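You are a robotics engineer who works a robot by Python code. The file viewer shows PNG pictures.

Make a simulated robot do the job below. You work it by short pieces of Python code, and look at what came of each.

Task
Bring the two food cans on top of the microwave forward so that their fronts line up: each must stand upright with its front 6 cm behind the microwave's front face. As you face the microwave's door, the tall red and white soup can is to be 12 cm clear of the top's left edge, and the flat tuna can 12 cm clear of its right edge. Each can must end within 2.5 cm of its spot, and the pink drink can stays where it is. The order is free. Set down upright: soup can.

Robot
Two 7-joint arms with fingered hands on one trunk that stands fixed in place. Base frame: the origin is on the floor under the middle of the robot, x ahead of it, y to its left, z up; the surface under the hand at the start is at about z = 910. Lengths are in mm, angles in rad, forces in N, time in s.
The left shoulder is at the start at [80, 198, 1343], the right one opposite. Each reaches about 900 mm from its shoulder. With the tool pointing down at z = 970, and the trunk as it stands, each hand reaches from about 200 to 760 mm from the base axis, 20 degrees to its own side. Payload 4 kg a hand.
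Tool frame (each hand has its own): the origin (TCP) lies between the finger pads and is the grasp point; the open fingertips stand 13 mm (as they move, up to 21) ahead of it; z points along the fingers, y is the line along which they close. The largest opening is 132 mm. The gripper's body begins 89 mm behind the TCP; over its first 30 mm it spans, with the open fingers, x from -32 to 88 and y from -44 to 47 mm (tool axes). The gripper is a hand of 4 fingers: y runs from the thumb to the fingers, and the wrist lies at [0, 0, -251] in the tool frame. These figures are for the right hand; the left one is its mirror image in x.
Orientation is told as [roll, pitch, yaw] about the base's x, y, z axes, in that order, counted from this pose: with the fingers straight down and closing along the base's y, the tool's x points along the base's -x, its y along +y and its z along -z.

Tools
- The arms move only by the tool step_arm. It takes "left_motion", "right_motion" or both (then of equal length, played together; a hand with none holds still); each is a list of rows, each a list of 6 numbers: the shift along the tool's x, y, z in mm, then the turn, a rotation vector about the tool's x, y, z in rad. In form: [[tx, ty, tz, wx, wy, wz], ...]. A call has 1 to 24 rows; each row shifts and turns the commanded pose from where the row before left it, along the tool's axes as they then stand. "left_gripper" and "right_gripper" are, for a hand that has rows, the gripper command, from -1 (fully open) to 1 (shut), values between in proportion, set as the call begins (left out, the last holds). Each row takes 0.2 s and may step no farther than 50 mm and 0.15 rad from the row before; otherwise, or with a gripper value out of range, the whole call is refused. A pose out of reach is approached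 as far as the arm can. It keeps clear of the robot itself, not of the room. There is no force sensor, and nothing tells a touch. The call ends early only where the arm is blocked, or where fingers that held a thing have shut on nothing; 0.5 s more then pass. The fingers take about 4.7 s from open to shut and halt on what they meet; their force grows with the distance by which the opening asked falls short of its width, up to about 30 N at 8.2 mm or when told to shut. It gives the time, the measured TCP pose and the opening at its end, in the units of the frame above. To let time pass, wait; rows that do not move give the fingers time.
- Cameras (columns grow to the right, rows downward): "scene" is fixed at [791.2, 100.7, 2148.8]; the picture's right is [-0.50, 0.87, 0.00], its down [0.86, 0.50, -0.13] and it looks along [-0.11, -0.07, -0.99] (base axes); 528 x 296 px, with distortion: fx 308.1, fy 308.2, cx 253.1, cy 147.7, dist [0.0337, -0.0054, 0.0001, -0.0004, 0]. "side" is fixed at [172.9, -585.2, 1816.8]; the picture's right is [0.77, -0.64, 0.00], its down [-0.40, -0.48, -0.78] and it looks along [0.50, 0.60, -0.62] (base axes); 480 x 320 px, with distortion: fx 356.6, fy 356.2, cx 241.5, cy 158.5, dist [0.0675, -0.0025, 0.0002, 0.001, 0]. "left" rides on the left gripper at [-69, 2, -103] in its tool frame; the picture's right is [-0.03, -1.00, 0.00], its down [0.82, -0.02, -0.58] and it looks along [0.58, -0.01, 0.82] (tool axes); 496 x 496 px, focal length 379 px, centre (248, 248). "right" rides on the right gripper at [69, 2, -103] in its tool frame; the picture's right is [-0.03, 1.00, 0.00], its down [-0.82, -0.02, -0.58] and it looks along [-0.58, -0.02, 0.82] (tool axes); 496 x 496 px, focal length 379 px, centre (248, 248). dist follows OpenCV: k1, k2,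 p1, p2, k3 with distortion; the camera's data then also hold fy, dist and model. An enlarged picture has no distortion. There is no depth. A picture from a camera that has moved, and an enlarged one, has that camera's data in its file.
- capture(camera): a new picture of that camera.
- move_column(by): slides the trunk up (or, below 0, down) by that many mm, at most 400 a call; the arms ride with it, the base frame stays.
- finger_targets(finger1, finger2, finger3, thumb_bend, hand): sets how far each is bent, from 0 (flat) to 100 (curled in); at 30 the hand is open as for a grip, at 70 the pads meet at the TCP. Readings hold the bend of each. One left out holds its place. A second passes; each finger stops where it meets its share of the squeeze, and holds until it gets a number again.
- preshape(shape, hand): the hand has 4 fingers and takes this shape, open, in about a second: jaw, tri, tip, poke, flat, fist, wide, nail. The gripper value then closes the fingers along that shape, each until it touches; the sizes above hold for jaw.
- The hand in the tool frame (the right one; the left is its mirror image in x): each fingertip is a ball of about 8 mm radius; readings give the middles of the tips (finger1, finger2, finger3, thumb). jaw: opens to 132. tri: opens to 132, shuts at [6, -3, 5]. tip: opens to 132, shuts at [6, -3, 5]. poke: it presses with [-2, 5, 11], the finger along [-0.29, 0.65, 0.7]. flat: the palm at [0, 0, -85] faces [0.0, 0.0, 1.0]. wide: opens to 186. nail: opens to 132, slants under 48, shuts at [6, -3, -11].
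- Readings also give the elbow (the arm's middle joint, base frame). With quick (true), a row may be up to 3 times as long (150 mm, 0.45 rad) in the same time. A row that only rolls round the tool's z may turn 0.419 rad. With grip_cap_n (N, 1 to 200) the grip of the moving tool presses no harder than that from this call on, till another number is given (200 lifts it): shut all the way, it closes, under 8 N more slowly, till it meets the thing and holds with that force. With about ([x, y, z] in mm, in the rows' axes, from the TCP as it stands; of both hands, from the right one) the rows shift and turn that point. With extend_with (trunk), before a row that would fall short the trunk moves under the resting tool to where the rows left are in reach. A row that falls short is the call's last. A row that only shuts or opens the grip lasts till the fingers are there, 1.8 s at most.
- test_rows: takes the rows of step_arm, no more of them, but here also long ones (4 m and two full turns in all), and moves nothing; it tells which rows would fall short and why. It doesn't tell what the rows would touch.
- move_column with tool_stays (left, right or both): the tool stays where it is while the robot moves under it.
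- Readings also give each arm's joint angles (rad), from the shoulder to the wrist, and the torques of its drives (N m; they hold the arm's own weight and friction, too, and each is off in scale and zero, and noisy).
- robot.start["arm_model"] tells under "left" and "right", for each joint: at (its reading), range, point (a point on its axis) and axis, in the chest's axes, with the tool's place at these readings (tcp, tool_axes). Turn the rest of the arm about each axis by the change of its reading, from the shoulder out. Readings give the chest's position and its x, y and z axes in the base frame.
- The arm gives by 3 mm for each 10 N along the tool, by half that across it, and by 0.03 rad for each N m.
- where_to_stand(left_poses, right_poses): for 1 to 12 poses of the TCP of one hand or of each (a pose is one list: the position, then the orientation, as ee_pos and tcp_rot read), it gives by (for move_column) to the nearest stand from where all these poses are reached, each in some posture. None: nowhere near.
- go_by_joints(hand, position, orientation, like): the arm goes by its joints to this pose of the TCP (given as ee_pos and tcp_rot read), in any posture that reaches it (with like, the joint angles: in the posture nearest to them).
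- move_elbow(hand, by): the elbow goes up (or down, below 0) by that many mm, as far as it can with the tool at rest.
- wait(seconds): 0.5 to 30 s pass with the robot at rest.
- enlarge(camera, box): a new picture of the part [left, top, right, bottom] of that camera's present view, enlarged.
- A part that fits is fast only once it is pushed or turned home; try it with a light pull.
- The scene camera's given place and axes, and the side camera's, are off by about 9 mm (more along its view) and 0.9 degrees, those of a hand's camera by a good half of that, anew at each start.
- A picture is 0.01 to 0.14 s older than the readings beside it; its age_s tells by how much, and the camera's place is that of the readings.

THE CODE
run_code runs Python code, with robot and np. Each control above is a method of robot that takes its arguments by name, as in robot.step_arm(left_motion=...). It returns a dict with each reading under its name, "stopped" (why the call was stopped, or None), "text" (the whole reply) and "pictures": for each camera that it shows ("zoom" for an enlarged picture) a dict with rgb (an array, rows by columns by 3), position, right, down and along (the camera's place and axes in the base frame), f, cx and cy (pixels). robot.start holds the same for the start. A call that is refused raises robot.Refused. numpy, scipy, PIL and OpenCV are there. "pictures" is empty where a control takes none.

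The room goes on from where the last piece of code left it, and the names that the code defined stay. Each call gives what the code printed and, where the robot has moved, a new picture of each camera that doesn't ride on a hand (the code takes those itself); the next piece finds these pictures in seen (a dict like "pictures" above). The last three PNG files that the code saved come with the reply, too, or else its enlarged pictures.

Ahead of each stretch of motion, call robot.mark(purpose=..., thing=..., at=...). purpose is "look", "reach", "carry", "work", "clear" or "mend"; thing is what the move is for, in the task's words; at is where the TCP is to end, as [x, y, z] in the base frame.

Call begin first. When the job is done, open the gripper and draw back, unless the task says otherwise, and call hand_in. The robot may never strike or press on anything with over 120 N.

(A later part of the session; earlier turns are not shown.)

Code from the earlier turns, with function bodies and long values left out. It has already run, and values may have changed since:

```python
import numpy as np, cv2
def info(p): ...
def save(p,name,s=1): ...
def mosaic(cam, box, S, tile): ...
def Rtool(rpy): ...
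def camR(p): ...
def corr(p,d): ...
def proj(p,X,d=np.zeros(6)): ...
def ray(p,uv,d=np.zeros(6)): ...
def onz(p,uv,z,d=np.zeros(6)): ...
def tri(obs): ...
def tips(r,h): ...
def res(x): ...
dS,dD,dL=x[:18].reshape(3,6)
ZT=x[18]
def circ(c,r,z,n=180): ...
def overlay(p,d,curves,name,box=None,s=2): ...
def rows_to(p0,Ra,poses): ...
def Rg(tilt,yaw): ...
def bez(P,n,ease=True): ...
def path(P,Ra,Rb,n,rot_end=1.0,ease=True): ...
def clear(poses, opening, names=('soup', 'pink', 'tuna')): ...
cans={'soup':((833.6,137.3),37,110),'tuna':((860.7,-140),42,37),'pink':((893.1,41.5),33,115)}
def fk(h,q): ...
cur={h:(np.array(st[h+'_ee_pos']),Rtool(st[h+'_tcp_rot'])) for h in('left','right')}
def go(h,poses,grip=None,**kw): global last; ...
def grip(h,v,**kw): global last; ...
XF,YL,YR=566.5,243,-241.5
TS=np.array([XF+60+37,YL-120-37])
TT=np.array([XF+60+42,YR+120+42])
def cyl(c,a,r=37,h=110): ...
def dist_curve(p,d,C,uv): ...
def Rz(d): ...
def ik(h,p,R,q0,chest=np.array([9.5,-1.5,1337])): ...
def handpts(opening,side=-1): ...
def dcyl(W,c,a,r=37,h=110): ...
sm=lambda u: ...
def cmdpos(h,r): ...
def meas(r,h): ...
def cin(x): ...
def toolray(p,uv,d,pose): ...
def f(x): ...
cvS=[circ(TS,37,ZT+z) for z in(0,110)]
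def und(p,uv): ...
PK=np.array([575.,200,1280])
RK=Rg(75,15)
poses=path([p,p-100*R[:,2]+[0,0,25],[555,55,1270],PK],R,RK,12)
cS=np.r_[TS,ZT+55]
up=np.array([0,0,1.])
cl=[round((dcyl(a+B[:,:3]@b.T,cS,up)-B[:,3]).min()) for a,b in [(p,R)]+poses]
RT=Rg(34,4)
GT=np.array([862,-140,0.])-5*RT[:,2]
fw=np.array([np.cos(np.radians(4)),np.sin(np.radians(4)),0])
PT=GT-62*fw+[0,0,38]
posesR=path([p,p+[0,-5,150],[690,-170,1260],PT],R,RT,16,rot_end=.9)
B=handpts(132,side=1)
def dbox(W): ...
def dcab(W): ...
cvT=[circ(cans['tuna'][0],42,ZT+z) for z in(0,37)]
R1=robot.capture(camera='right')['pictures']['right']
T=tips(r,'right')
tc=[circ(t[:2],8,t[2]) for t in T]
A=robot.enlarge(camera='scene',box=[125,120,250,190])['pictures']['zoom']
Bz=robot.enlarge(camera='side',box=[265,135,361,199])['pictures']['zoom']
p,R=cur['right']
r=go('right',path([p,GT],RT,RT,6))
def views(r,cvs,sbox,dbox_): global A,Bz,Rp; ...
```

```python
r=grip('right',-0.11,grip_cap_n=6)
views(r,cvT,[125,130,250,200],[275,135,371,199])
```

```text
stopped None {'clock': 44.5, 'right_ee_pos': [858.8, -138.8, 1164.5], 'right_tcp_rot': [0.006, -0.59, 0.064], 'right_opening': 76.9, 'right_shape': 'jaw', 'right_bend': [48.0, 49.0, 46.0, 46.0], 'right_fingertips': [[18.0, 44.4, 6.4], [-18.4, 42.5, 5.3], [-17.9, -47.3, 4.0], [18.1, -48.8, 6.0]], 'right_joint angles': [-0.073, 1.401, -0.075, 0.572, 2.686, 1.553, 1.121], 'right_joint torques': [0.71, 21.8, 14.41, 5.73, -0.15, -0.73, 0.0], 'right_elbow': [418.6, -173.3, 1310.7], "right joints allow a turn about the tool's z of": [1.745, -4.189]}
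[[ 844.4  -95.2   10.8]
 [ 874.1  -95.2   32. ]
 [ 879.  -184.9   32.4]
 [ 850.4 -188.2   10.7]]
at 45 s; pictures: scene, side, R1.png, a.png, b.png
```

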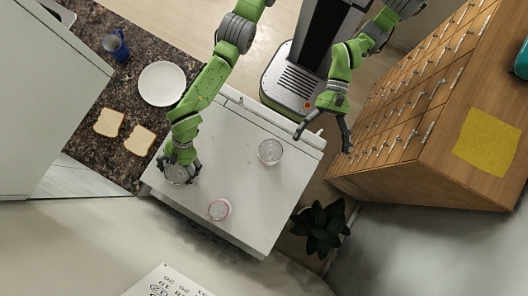

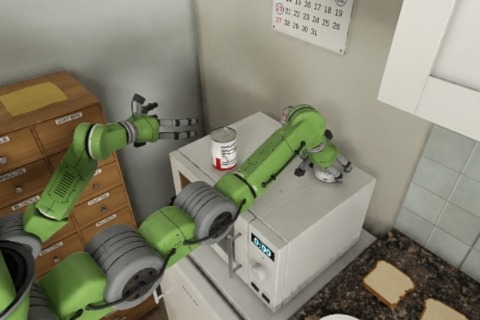

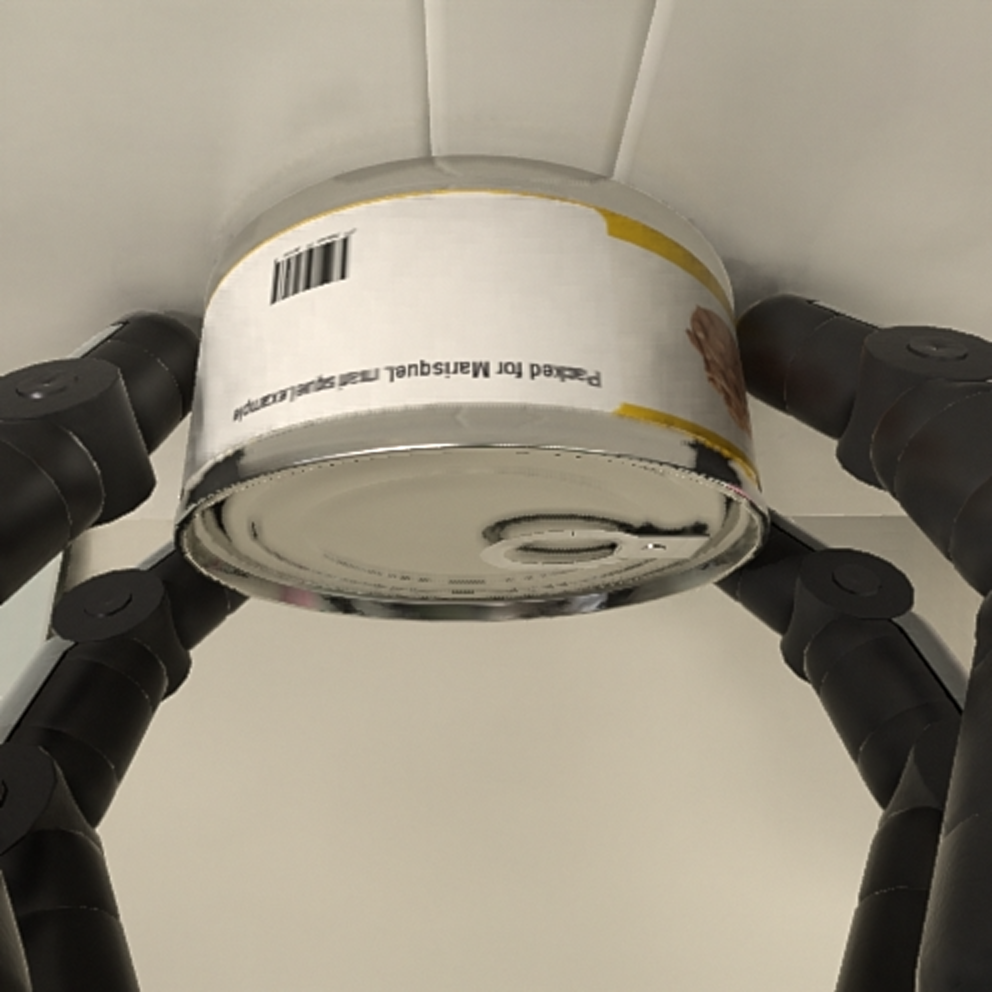

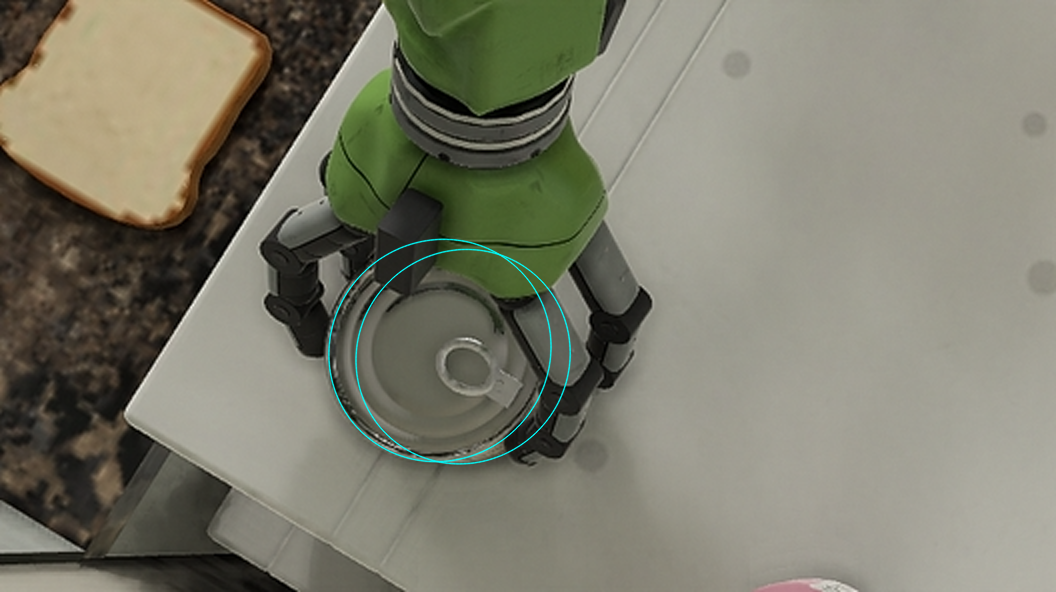

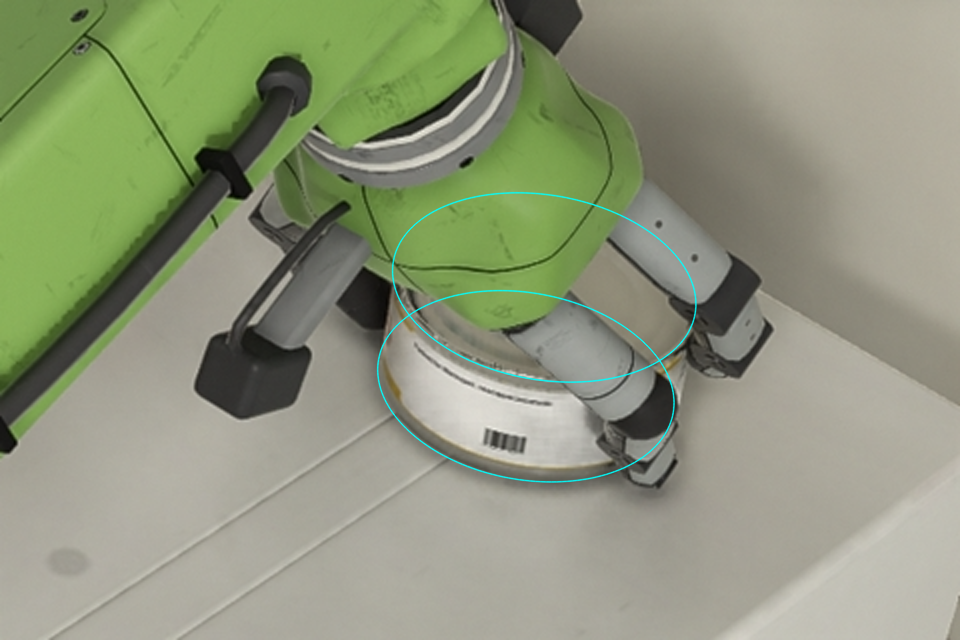

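```python
p,R=cur['right'];ET=p+np.r_[TT-[860.9,-140.6],0.5]
robot.mark(purpose='carry',thing='tuna can',at=ET.tolist())
r=go('right',path([p,ET],R,R,16))
cvE=[circ(TT,42,ZT+z) for z in(0,37)]+cvS
views(r,cvE,[175,95,300,175],[195,120,315,200])
```

```text
stopped None cmd [ 666.8  -79.1 1165. ] {'clock': 48.6, 'right_ee_pos': [668.1, -78.8, 1165.5], 'right_tcp_rot': [0.004, -0.59, 0.064], 'right_opening': 76.4, 'right_shape': 'jaw', 'right_bend': [49.0, 49.0, 46.0, 46.0], 'right_fingertips': [[18.2, 44.2, 4.5], [-18.4, 43.2, 4.6], [-17.9, -47.3, 4.0], [18.1, -48.8, 6.0]], 'right_joint angles': [-0.237, 0.511, 0.559, 1.438, 2.075, 2.478, 0.71], 'right_joint torques': [1.0, 16.0, 12.66, 4.22, -0.04, -0.66, -0.05], 'right_elbow': [321.8, -138.3, 1151.9], "right joints allow a turn about the tool's z of": [2.443, -4.014], 'chest position': [2.7, -0.5, 1347.2]}
[[ 652.6  -35.5   13.2]
 [ 683.1  -34.5   33.5]
 [ 688.3 -124.9   33.4]
 [ 659.6 -128.2   11.7]]
at 49 s; pictures: scene, side, R1.png, a.png, b.png
```

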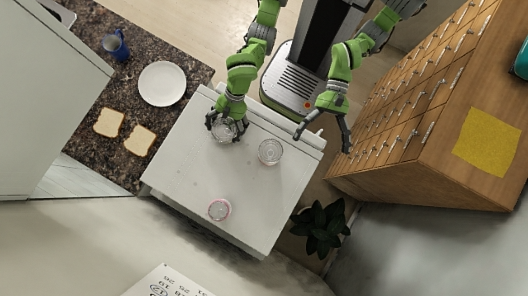

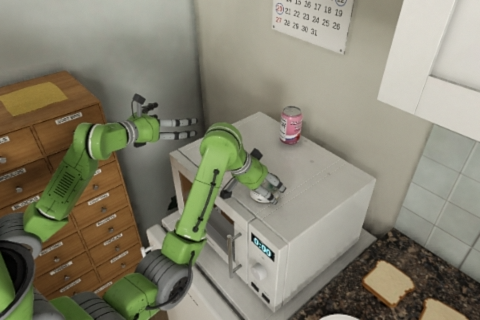

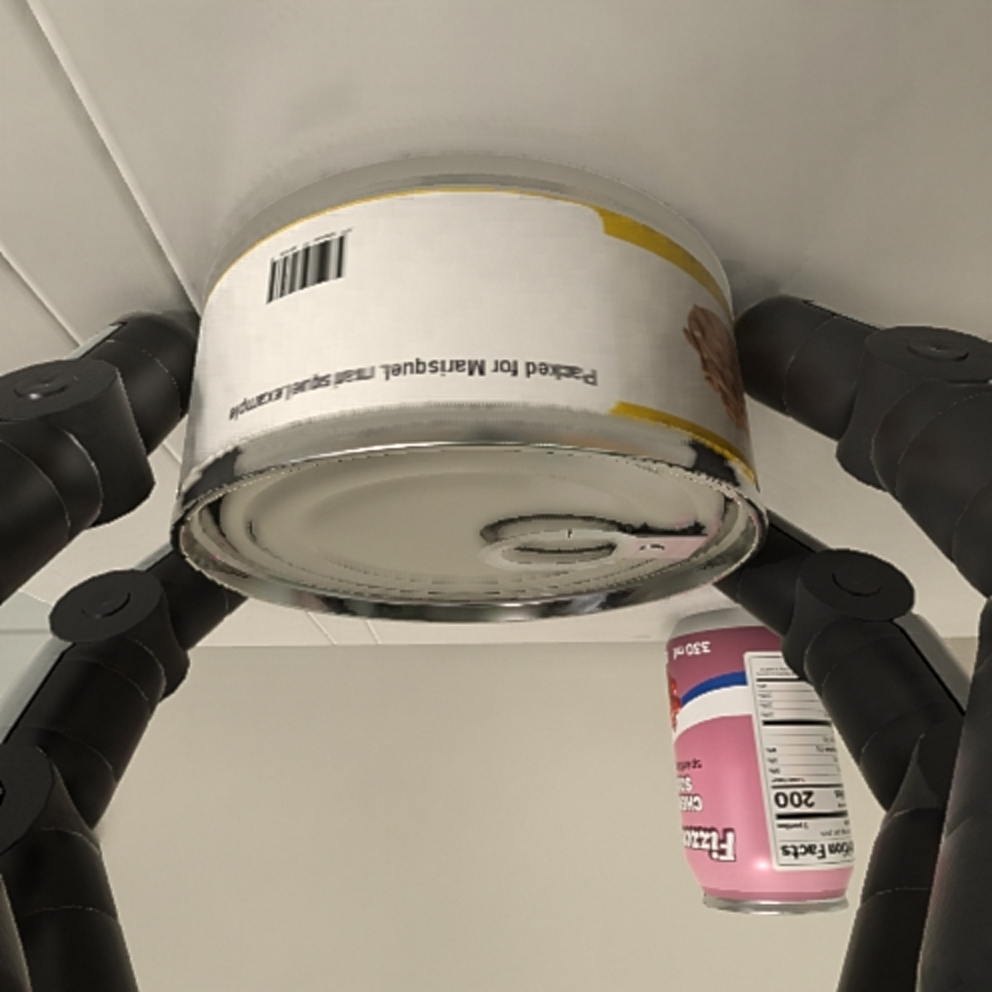

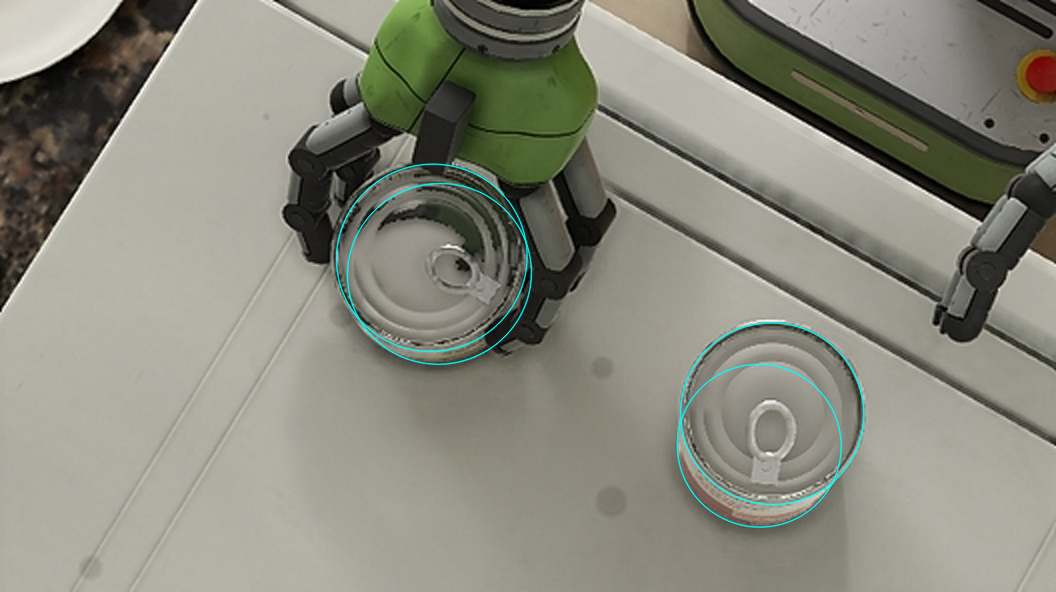

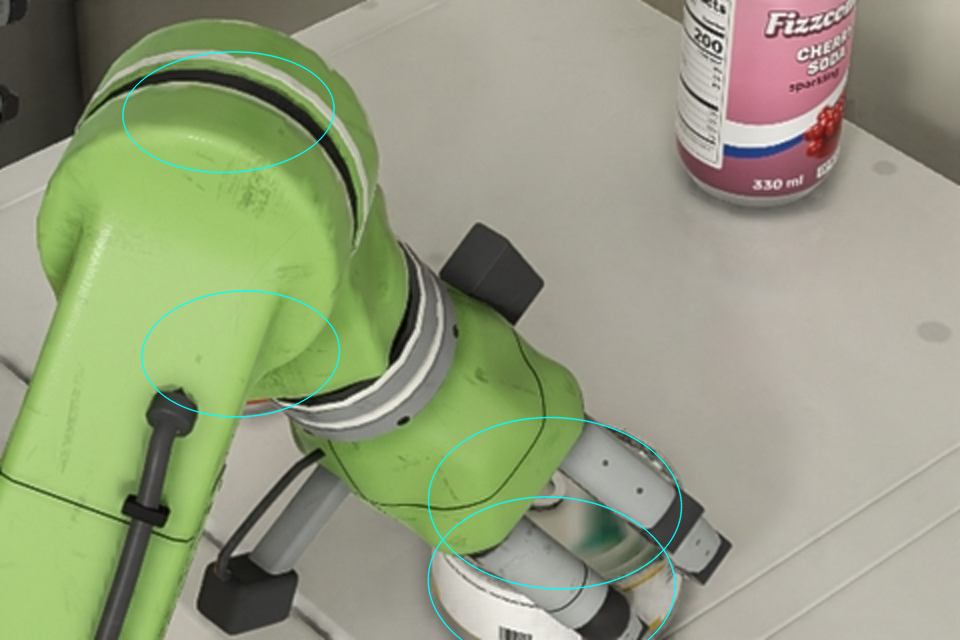

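```python
p,R=cur['right'];PK2=np.array([590.,-200,1270])
poses=path([p,p-95*R[:,2],PK2],R,R,9)
B=handpts(132,side=1)
print([round((dcyl(a+B[:,:3]@b.T,np.r_[TT,ZT+18.5],up,42,37)-B[:,3]).min()) for a,b in poses],[round((dcyl(a+B[:,:3]@b.T,cS,up)-B[:,3]).min()) for a,b in poses])
assert robot.test_rows(right_motion=rows_to(p,R,poses))['text'].startswith('every')
robot.mark(purpose='clear',thing='tuna can',at=PK2.tolist())
r=grip('right',-1,grip_cap_n=200)
assert r['right_opening']>110
r=go('right',poses)
cvP=[circ(cans['pink'][0],33,ZT+z) for z in(0,115)]
MS2=mosaic('scene',[125,70,345,275],5,(106,59));MD2=mosaic('side',[155,50,395,270],5,(96,64))
edge=[np.array([[XF,YL,ZT],[XF,YR,ZT],[947.4,YR,ZT],[947.4,YL,ZT],[XF,YL,ZT]]),np.array([[XF+60,YL,ZT],[XF+60,YR,ZT]])]
overlay(MS2,dS,cvE+cvP+edge,'a.png',s=1);overlay(MD2,dD,cvE+cvP+edge,'b.png',s=1)
save(robot.capture(camera='right')['pictures']['right'],'R1.png',2)
```

```text
[24, 26, 31, 42, 55, 68, 79, 89, 94] [32, 36, 47, 65, 90, 117, 142, 160, 170]
stopped None {'clock': 50.4, 'right_ee_pos': [667.3, -78.2, 1164.5], 'right_tcp_rot': [0.004, -0.59, 0.064], 'right_opening': 130.4, 'right_shape': 'jaw', 'right_bend': [30.0, 30.0, 30.0, 31.0], 'right_fingertips': [[18.0, 73.7, 4.8], [-18.6, 74.4, 4.2], [-18.6, -73.7, 5.5], [18.1, -74.8, 5.2]], 'right_joint angles': [-0.239, 0.513, 0.559, 1.436, 2.075, 2.478, 0.712], 'right_joint torques': [0.45, 15.01, 11.74, 3.51, -0.06, -0.54, 0.0], 'right_elbow': [317.9, -141.7, 1151.0], "right joints allow a turn about the tool's z of": [2.443, -4.014]}
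stopped None cmd [ 590. -200. 1270.] {'clock': 52.8, 'right_ee_pos': [589.9, -200.8, 1271.4], 'right_tcp_rot': [0.006, -0.59, 0.064], 'right_opening': 130.4, 'right_shape': 'jaw', 'right_bend': [30.0, 30.0, 30.0, 31.0], 'right_fingertips': [[18.0, 73.7, 4.8], [-18.6, 74.4, 4.2], [-18.6, -73.7, 5.5], [18.1, -74.8, 5.2]], 'right_joint angles': [0.037, 0.171, 1.463, 1.023, 1.897, 2.882, 0.202], 'right_joint torques': [0.23, 11.55, 11.07, 3.13, -0.05, -0.39, 0.06], 'right_elbow': [274.5, -203.8, 1227.0], "right joints allow a turn about the tool's z of": [2.793, -3.316], 'chest position': [3.9, -0.3, 1346.0]}
at 53 s; pictures: scene, side, a.png, b.png, R1.png
```

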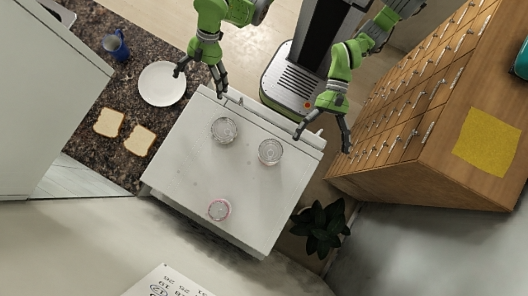

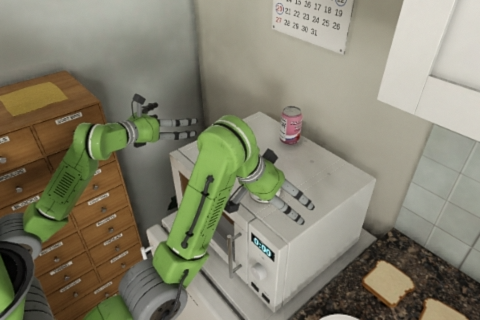

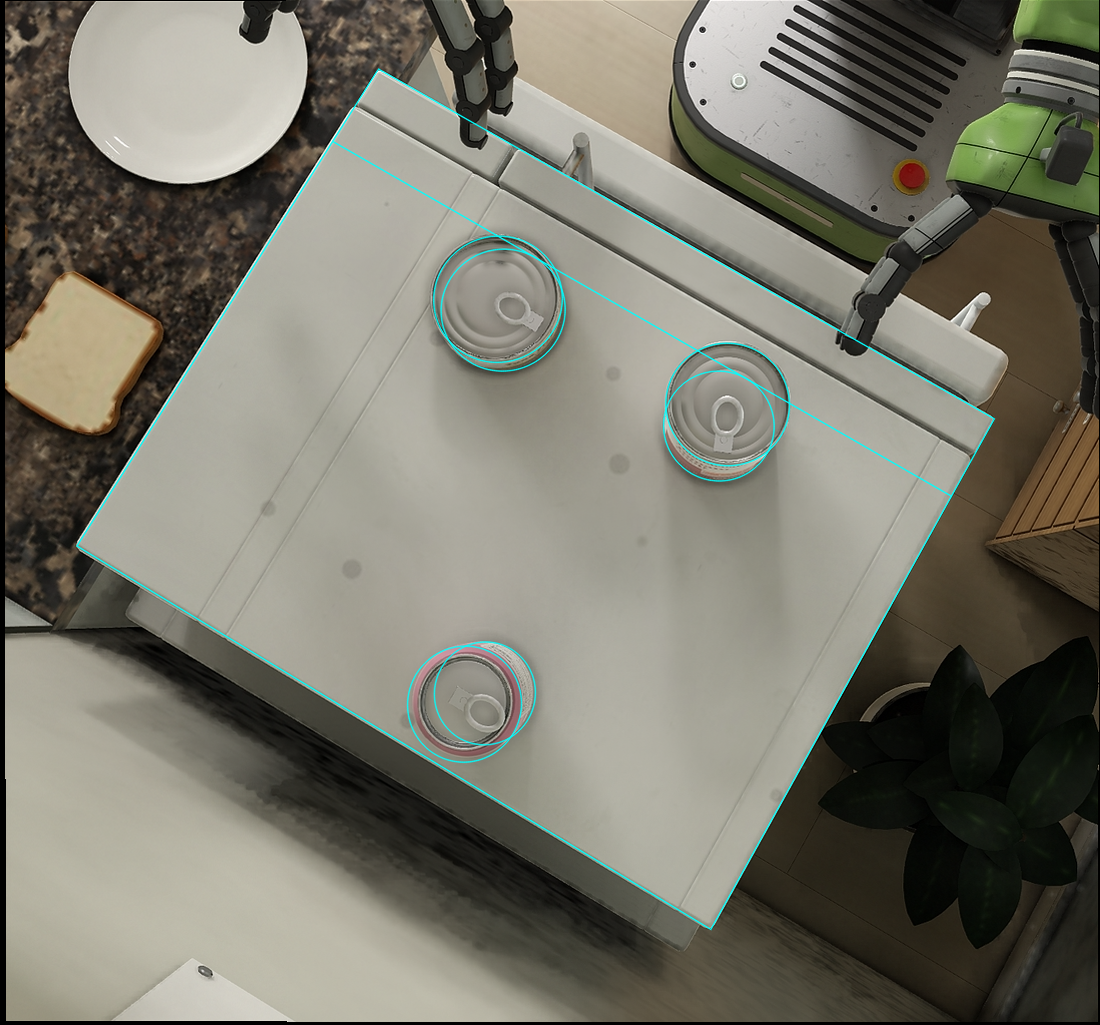

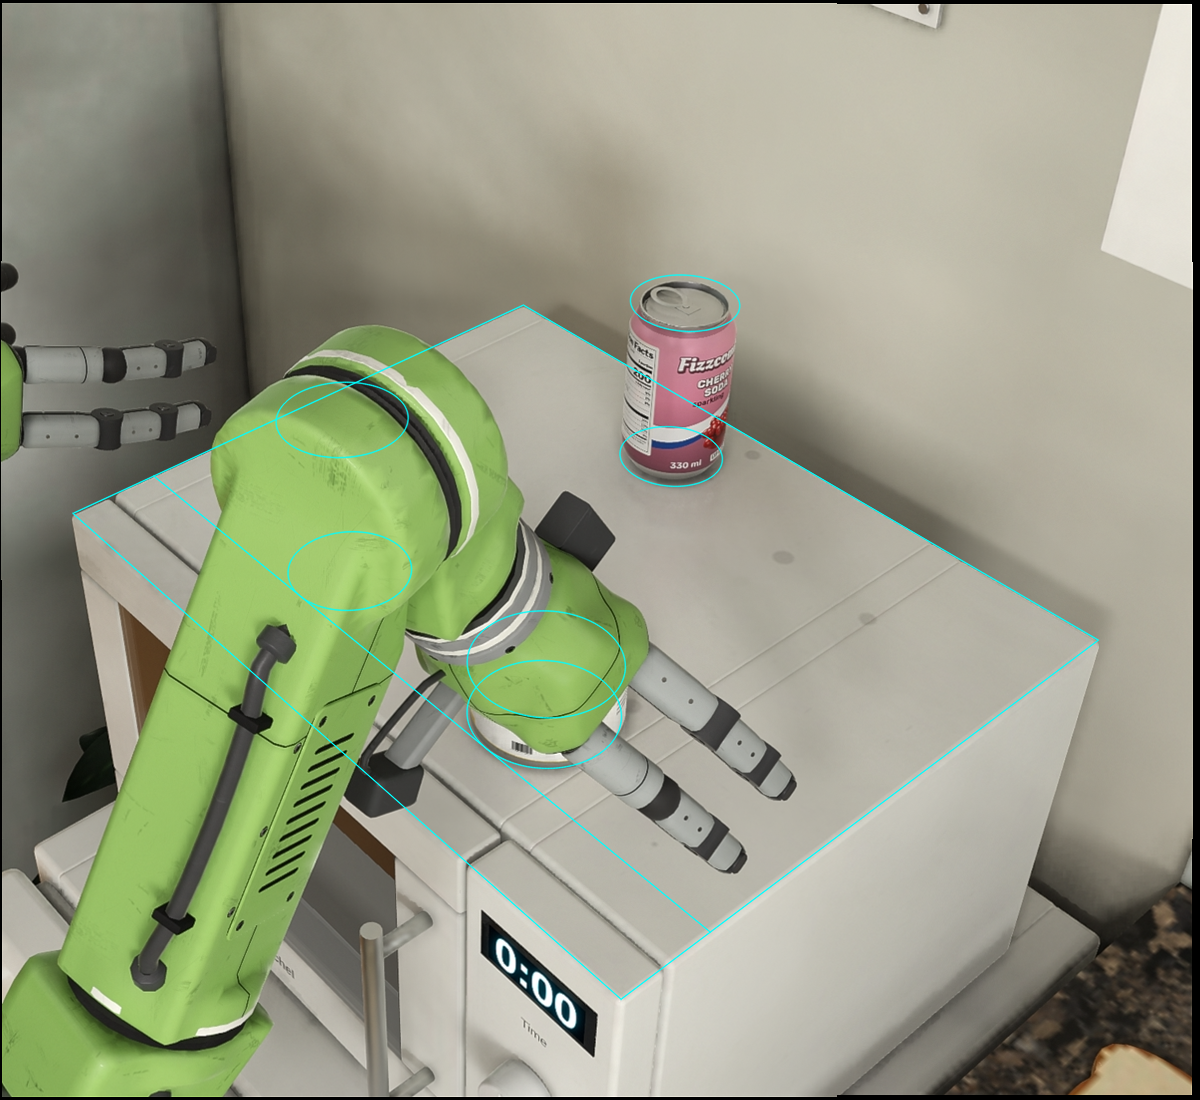

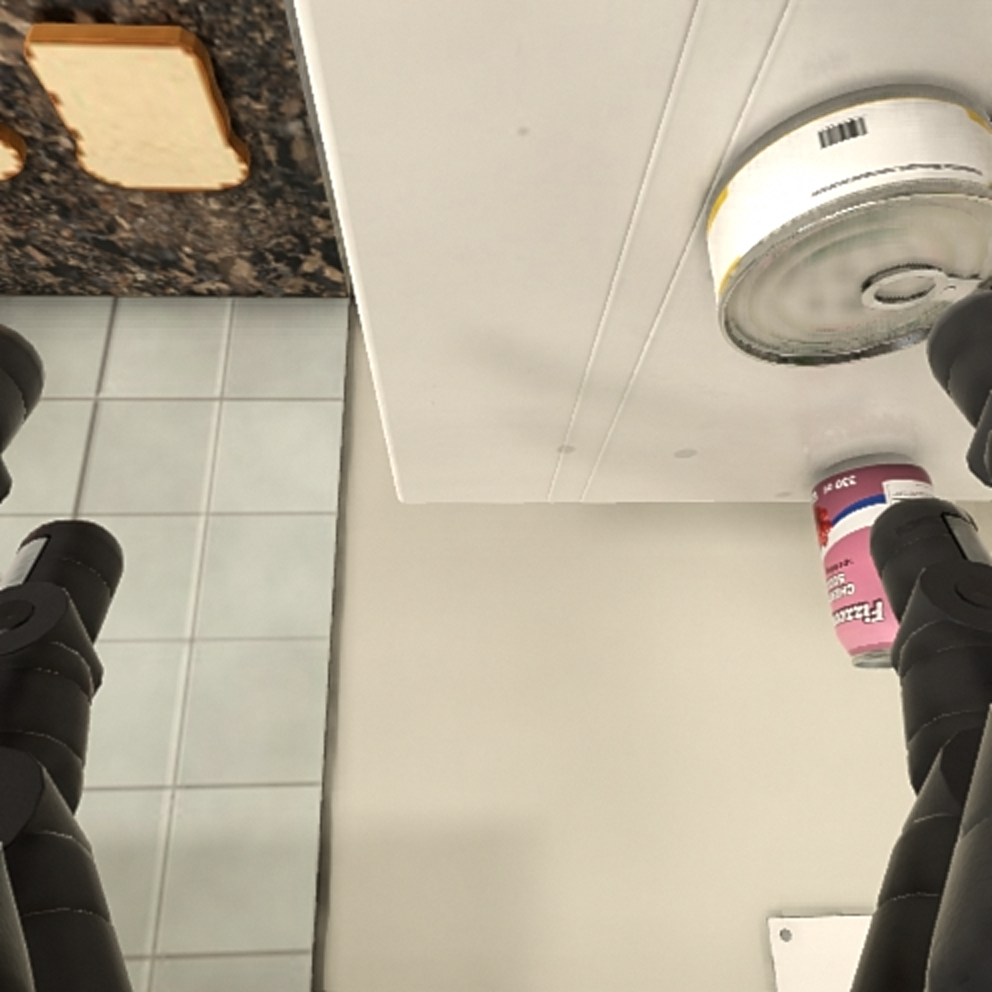

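Request:
hand_in()

```text
Handed in.
```

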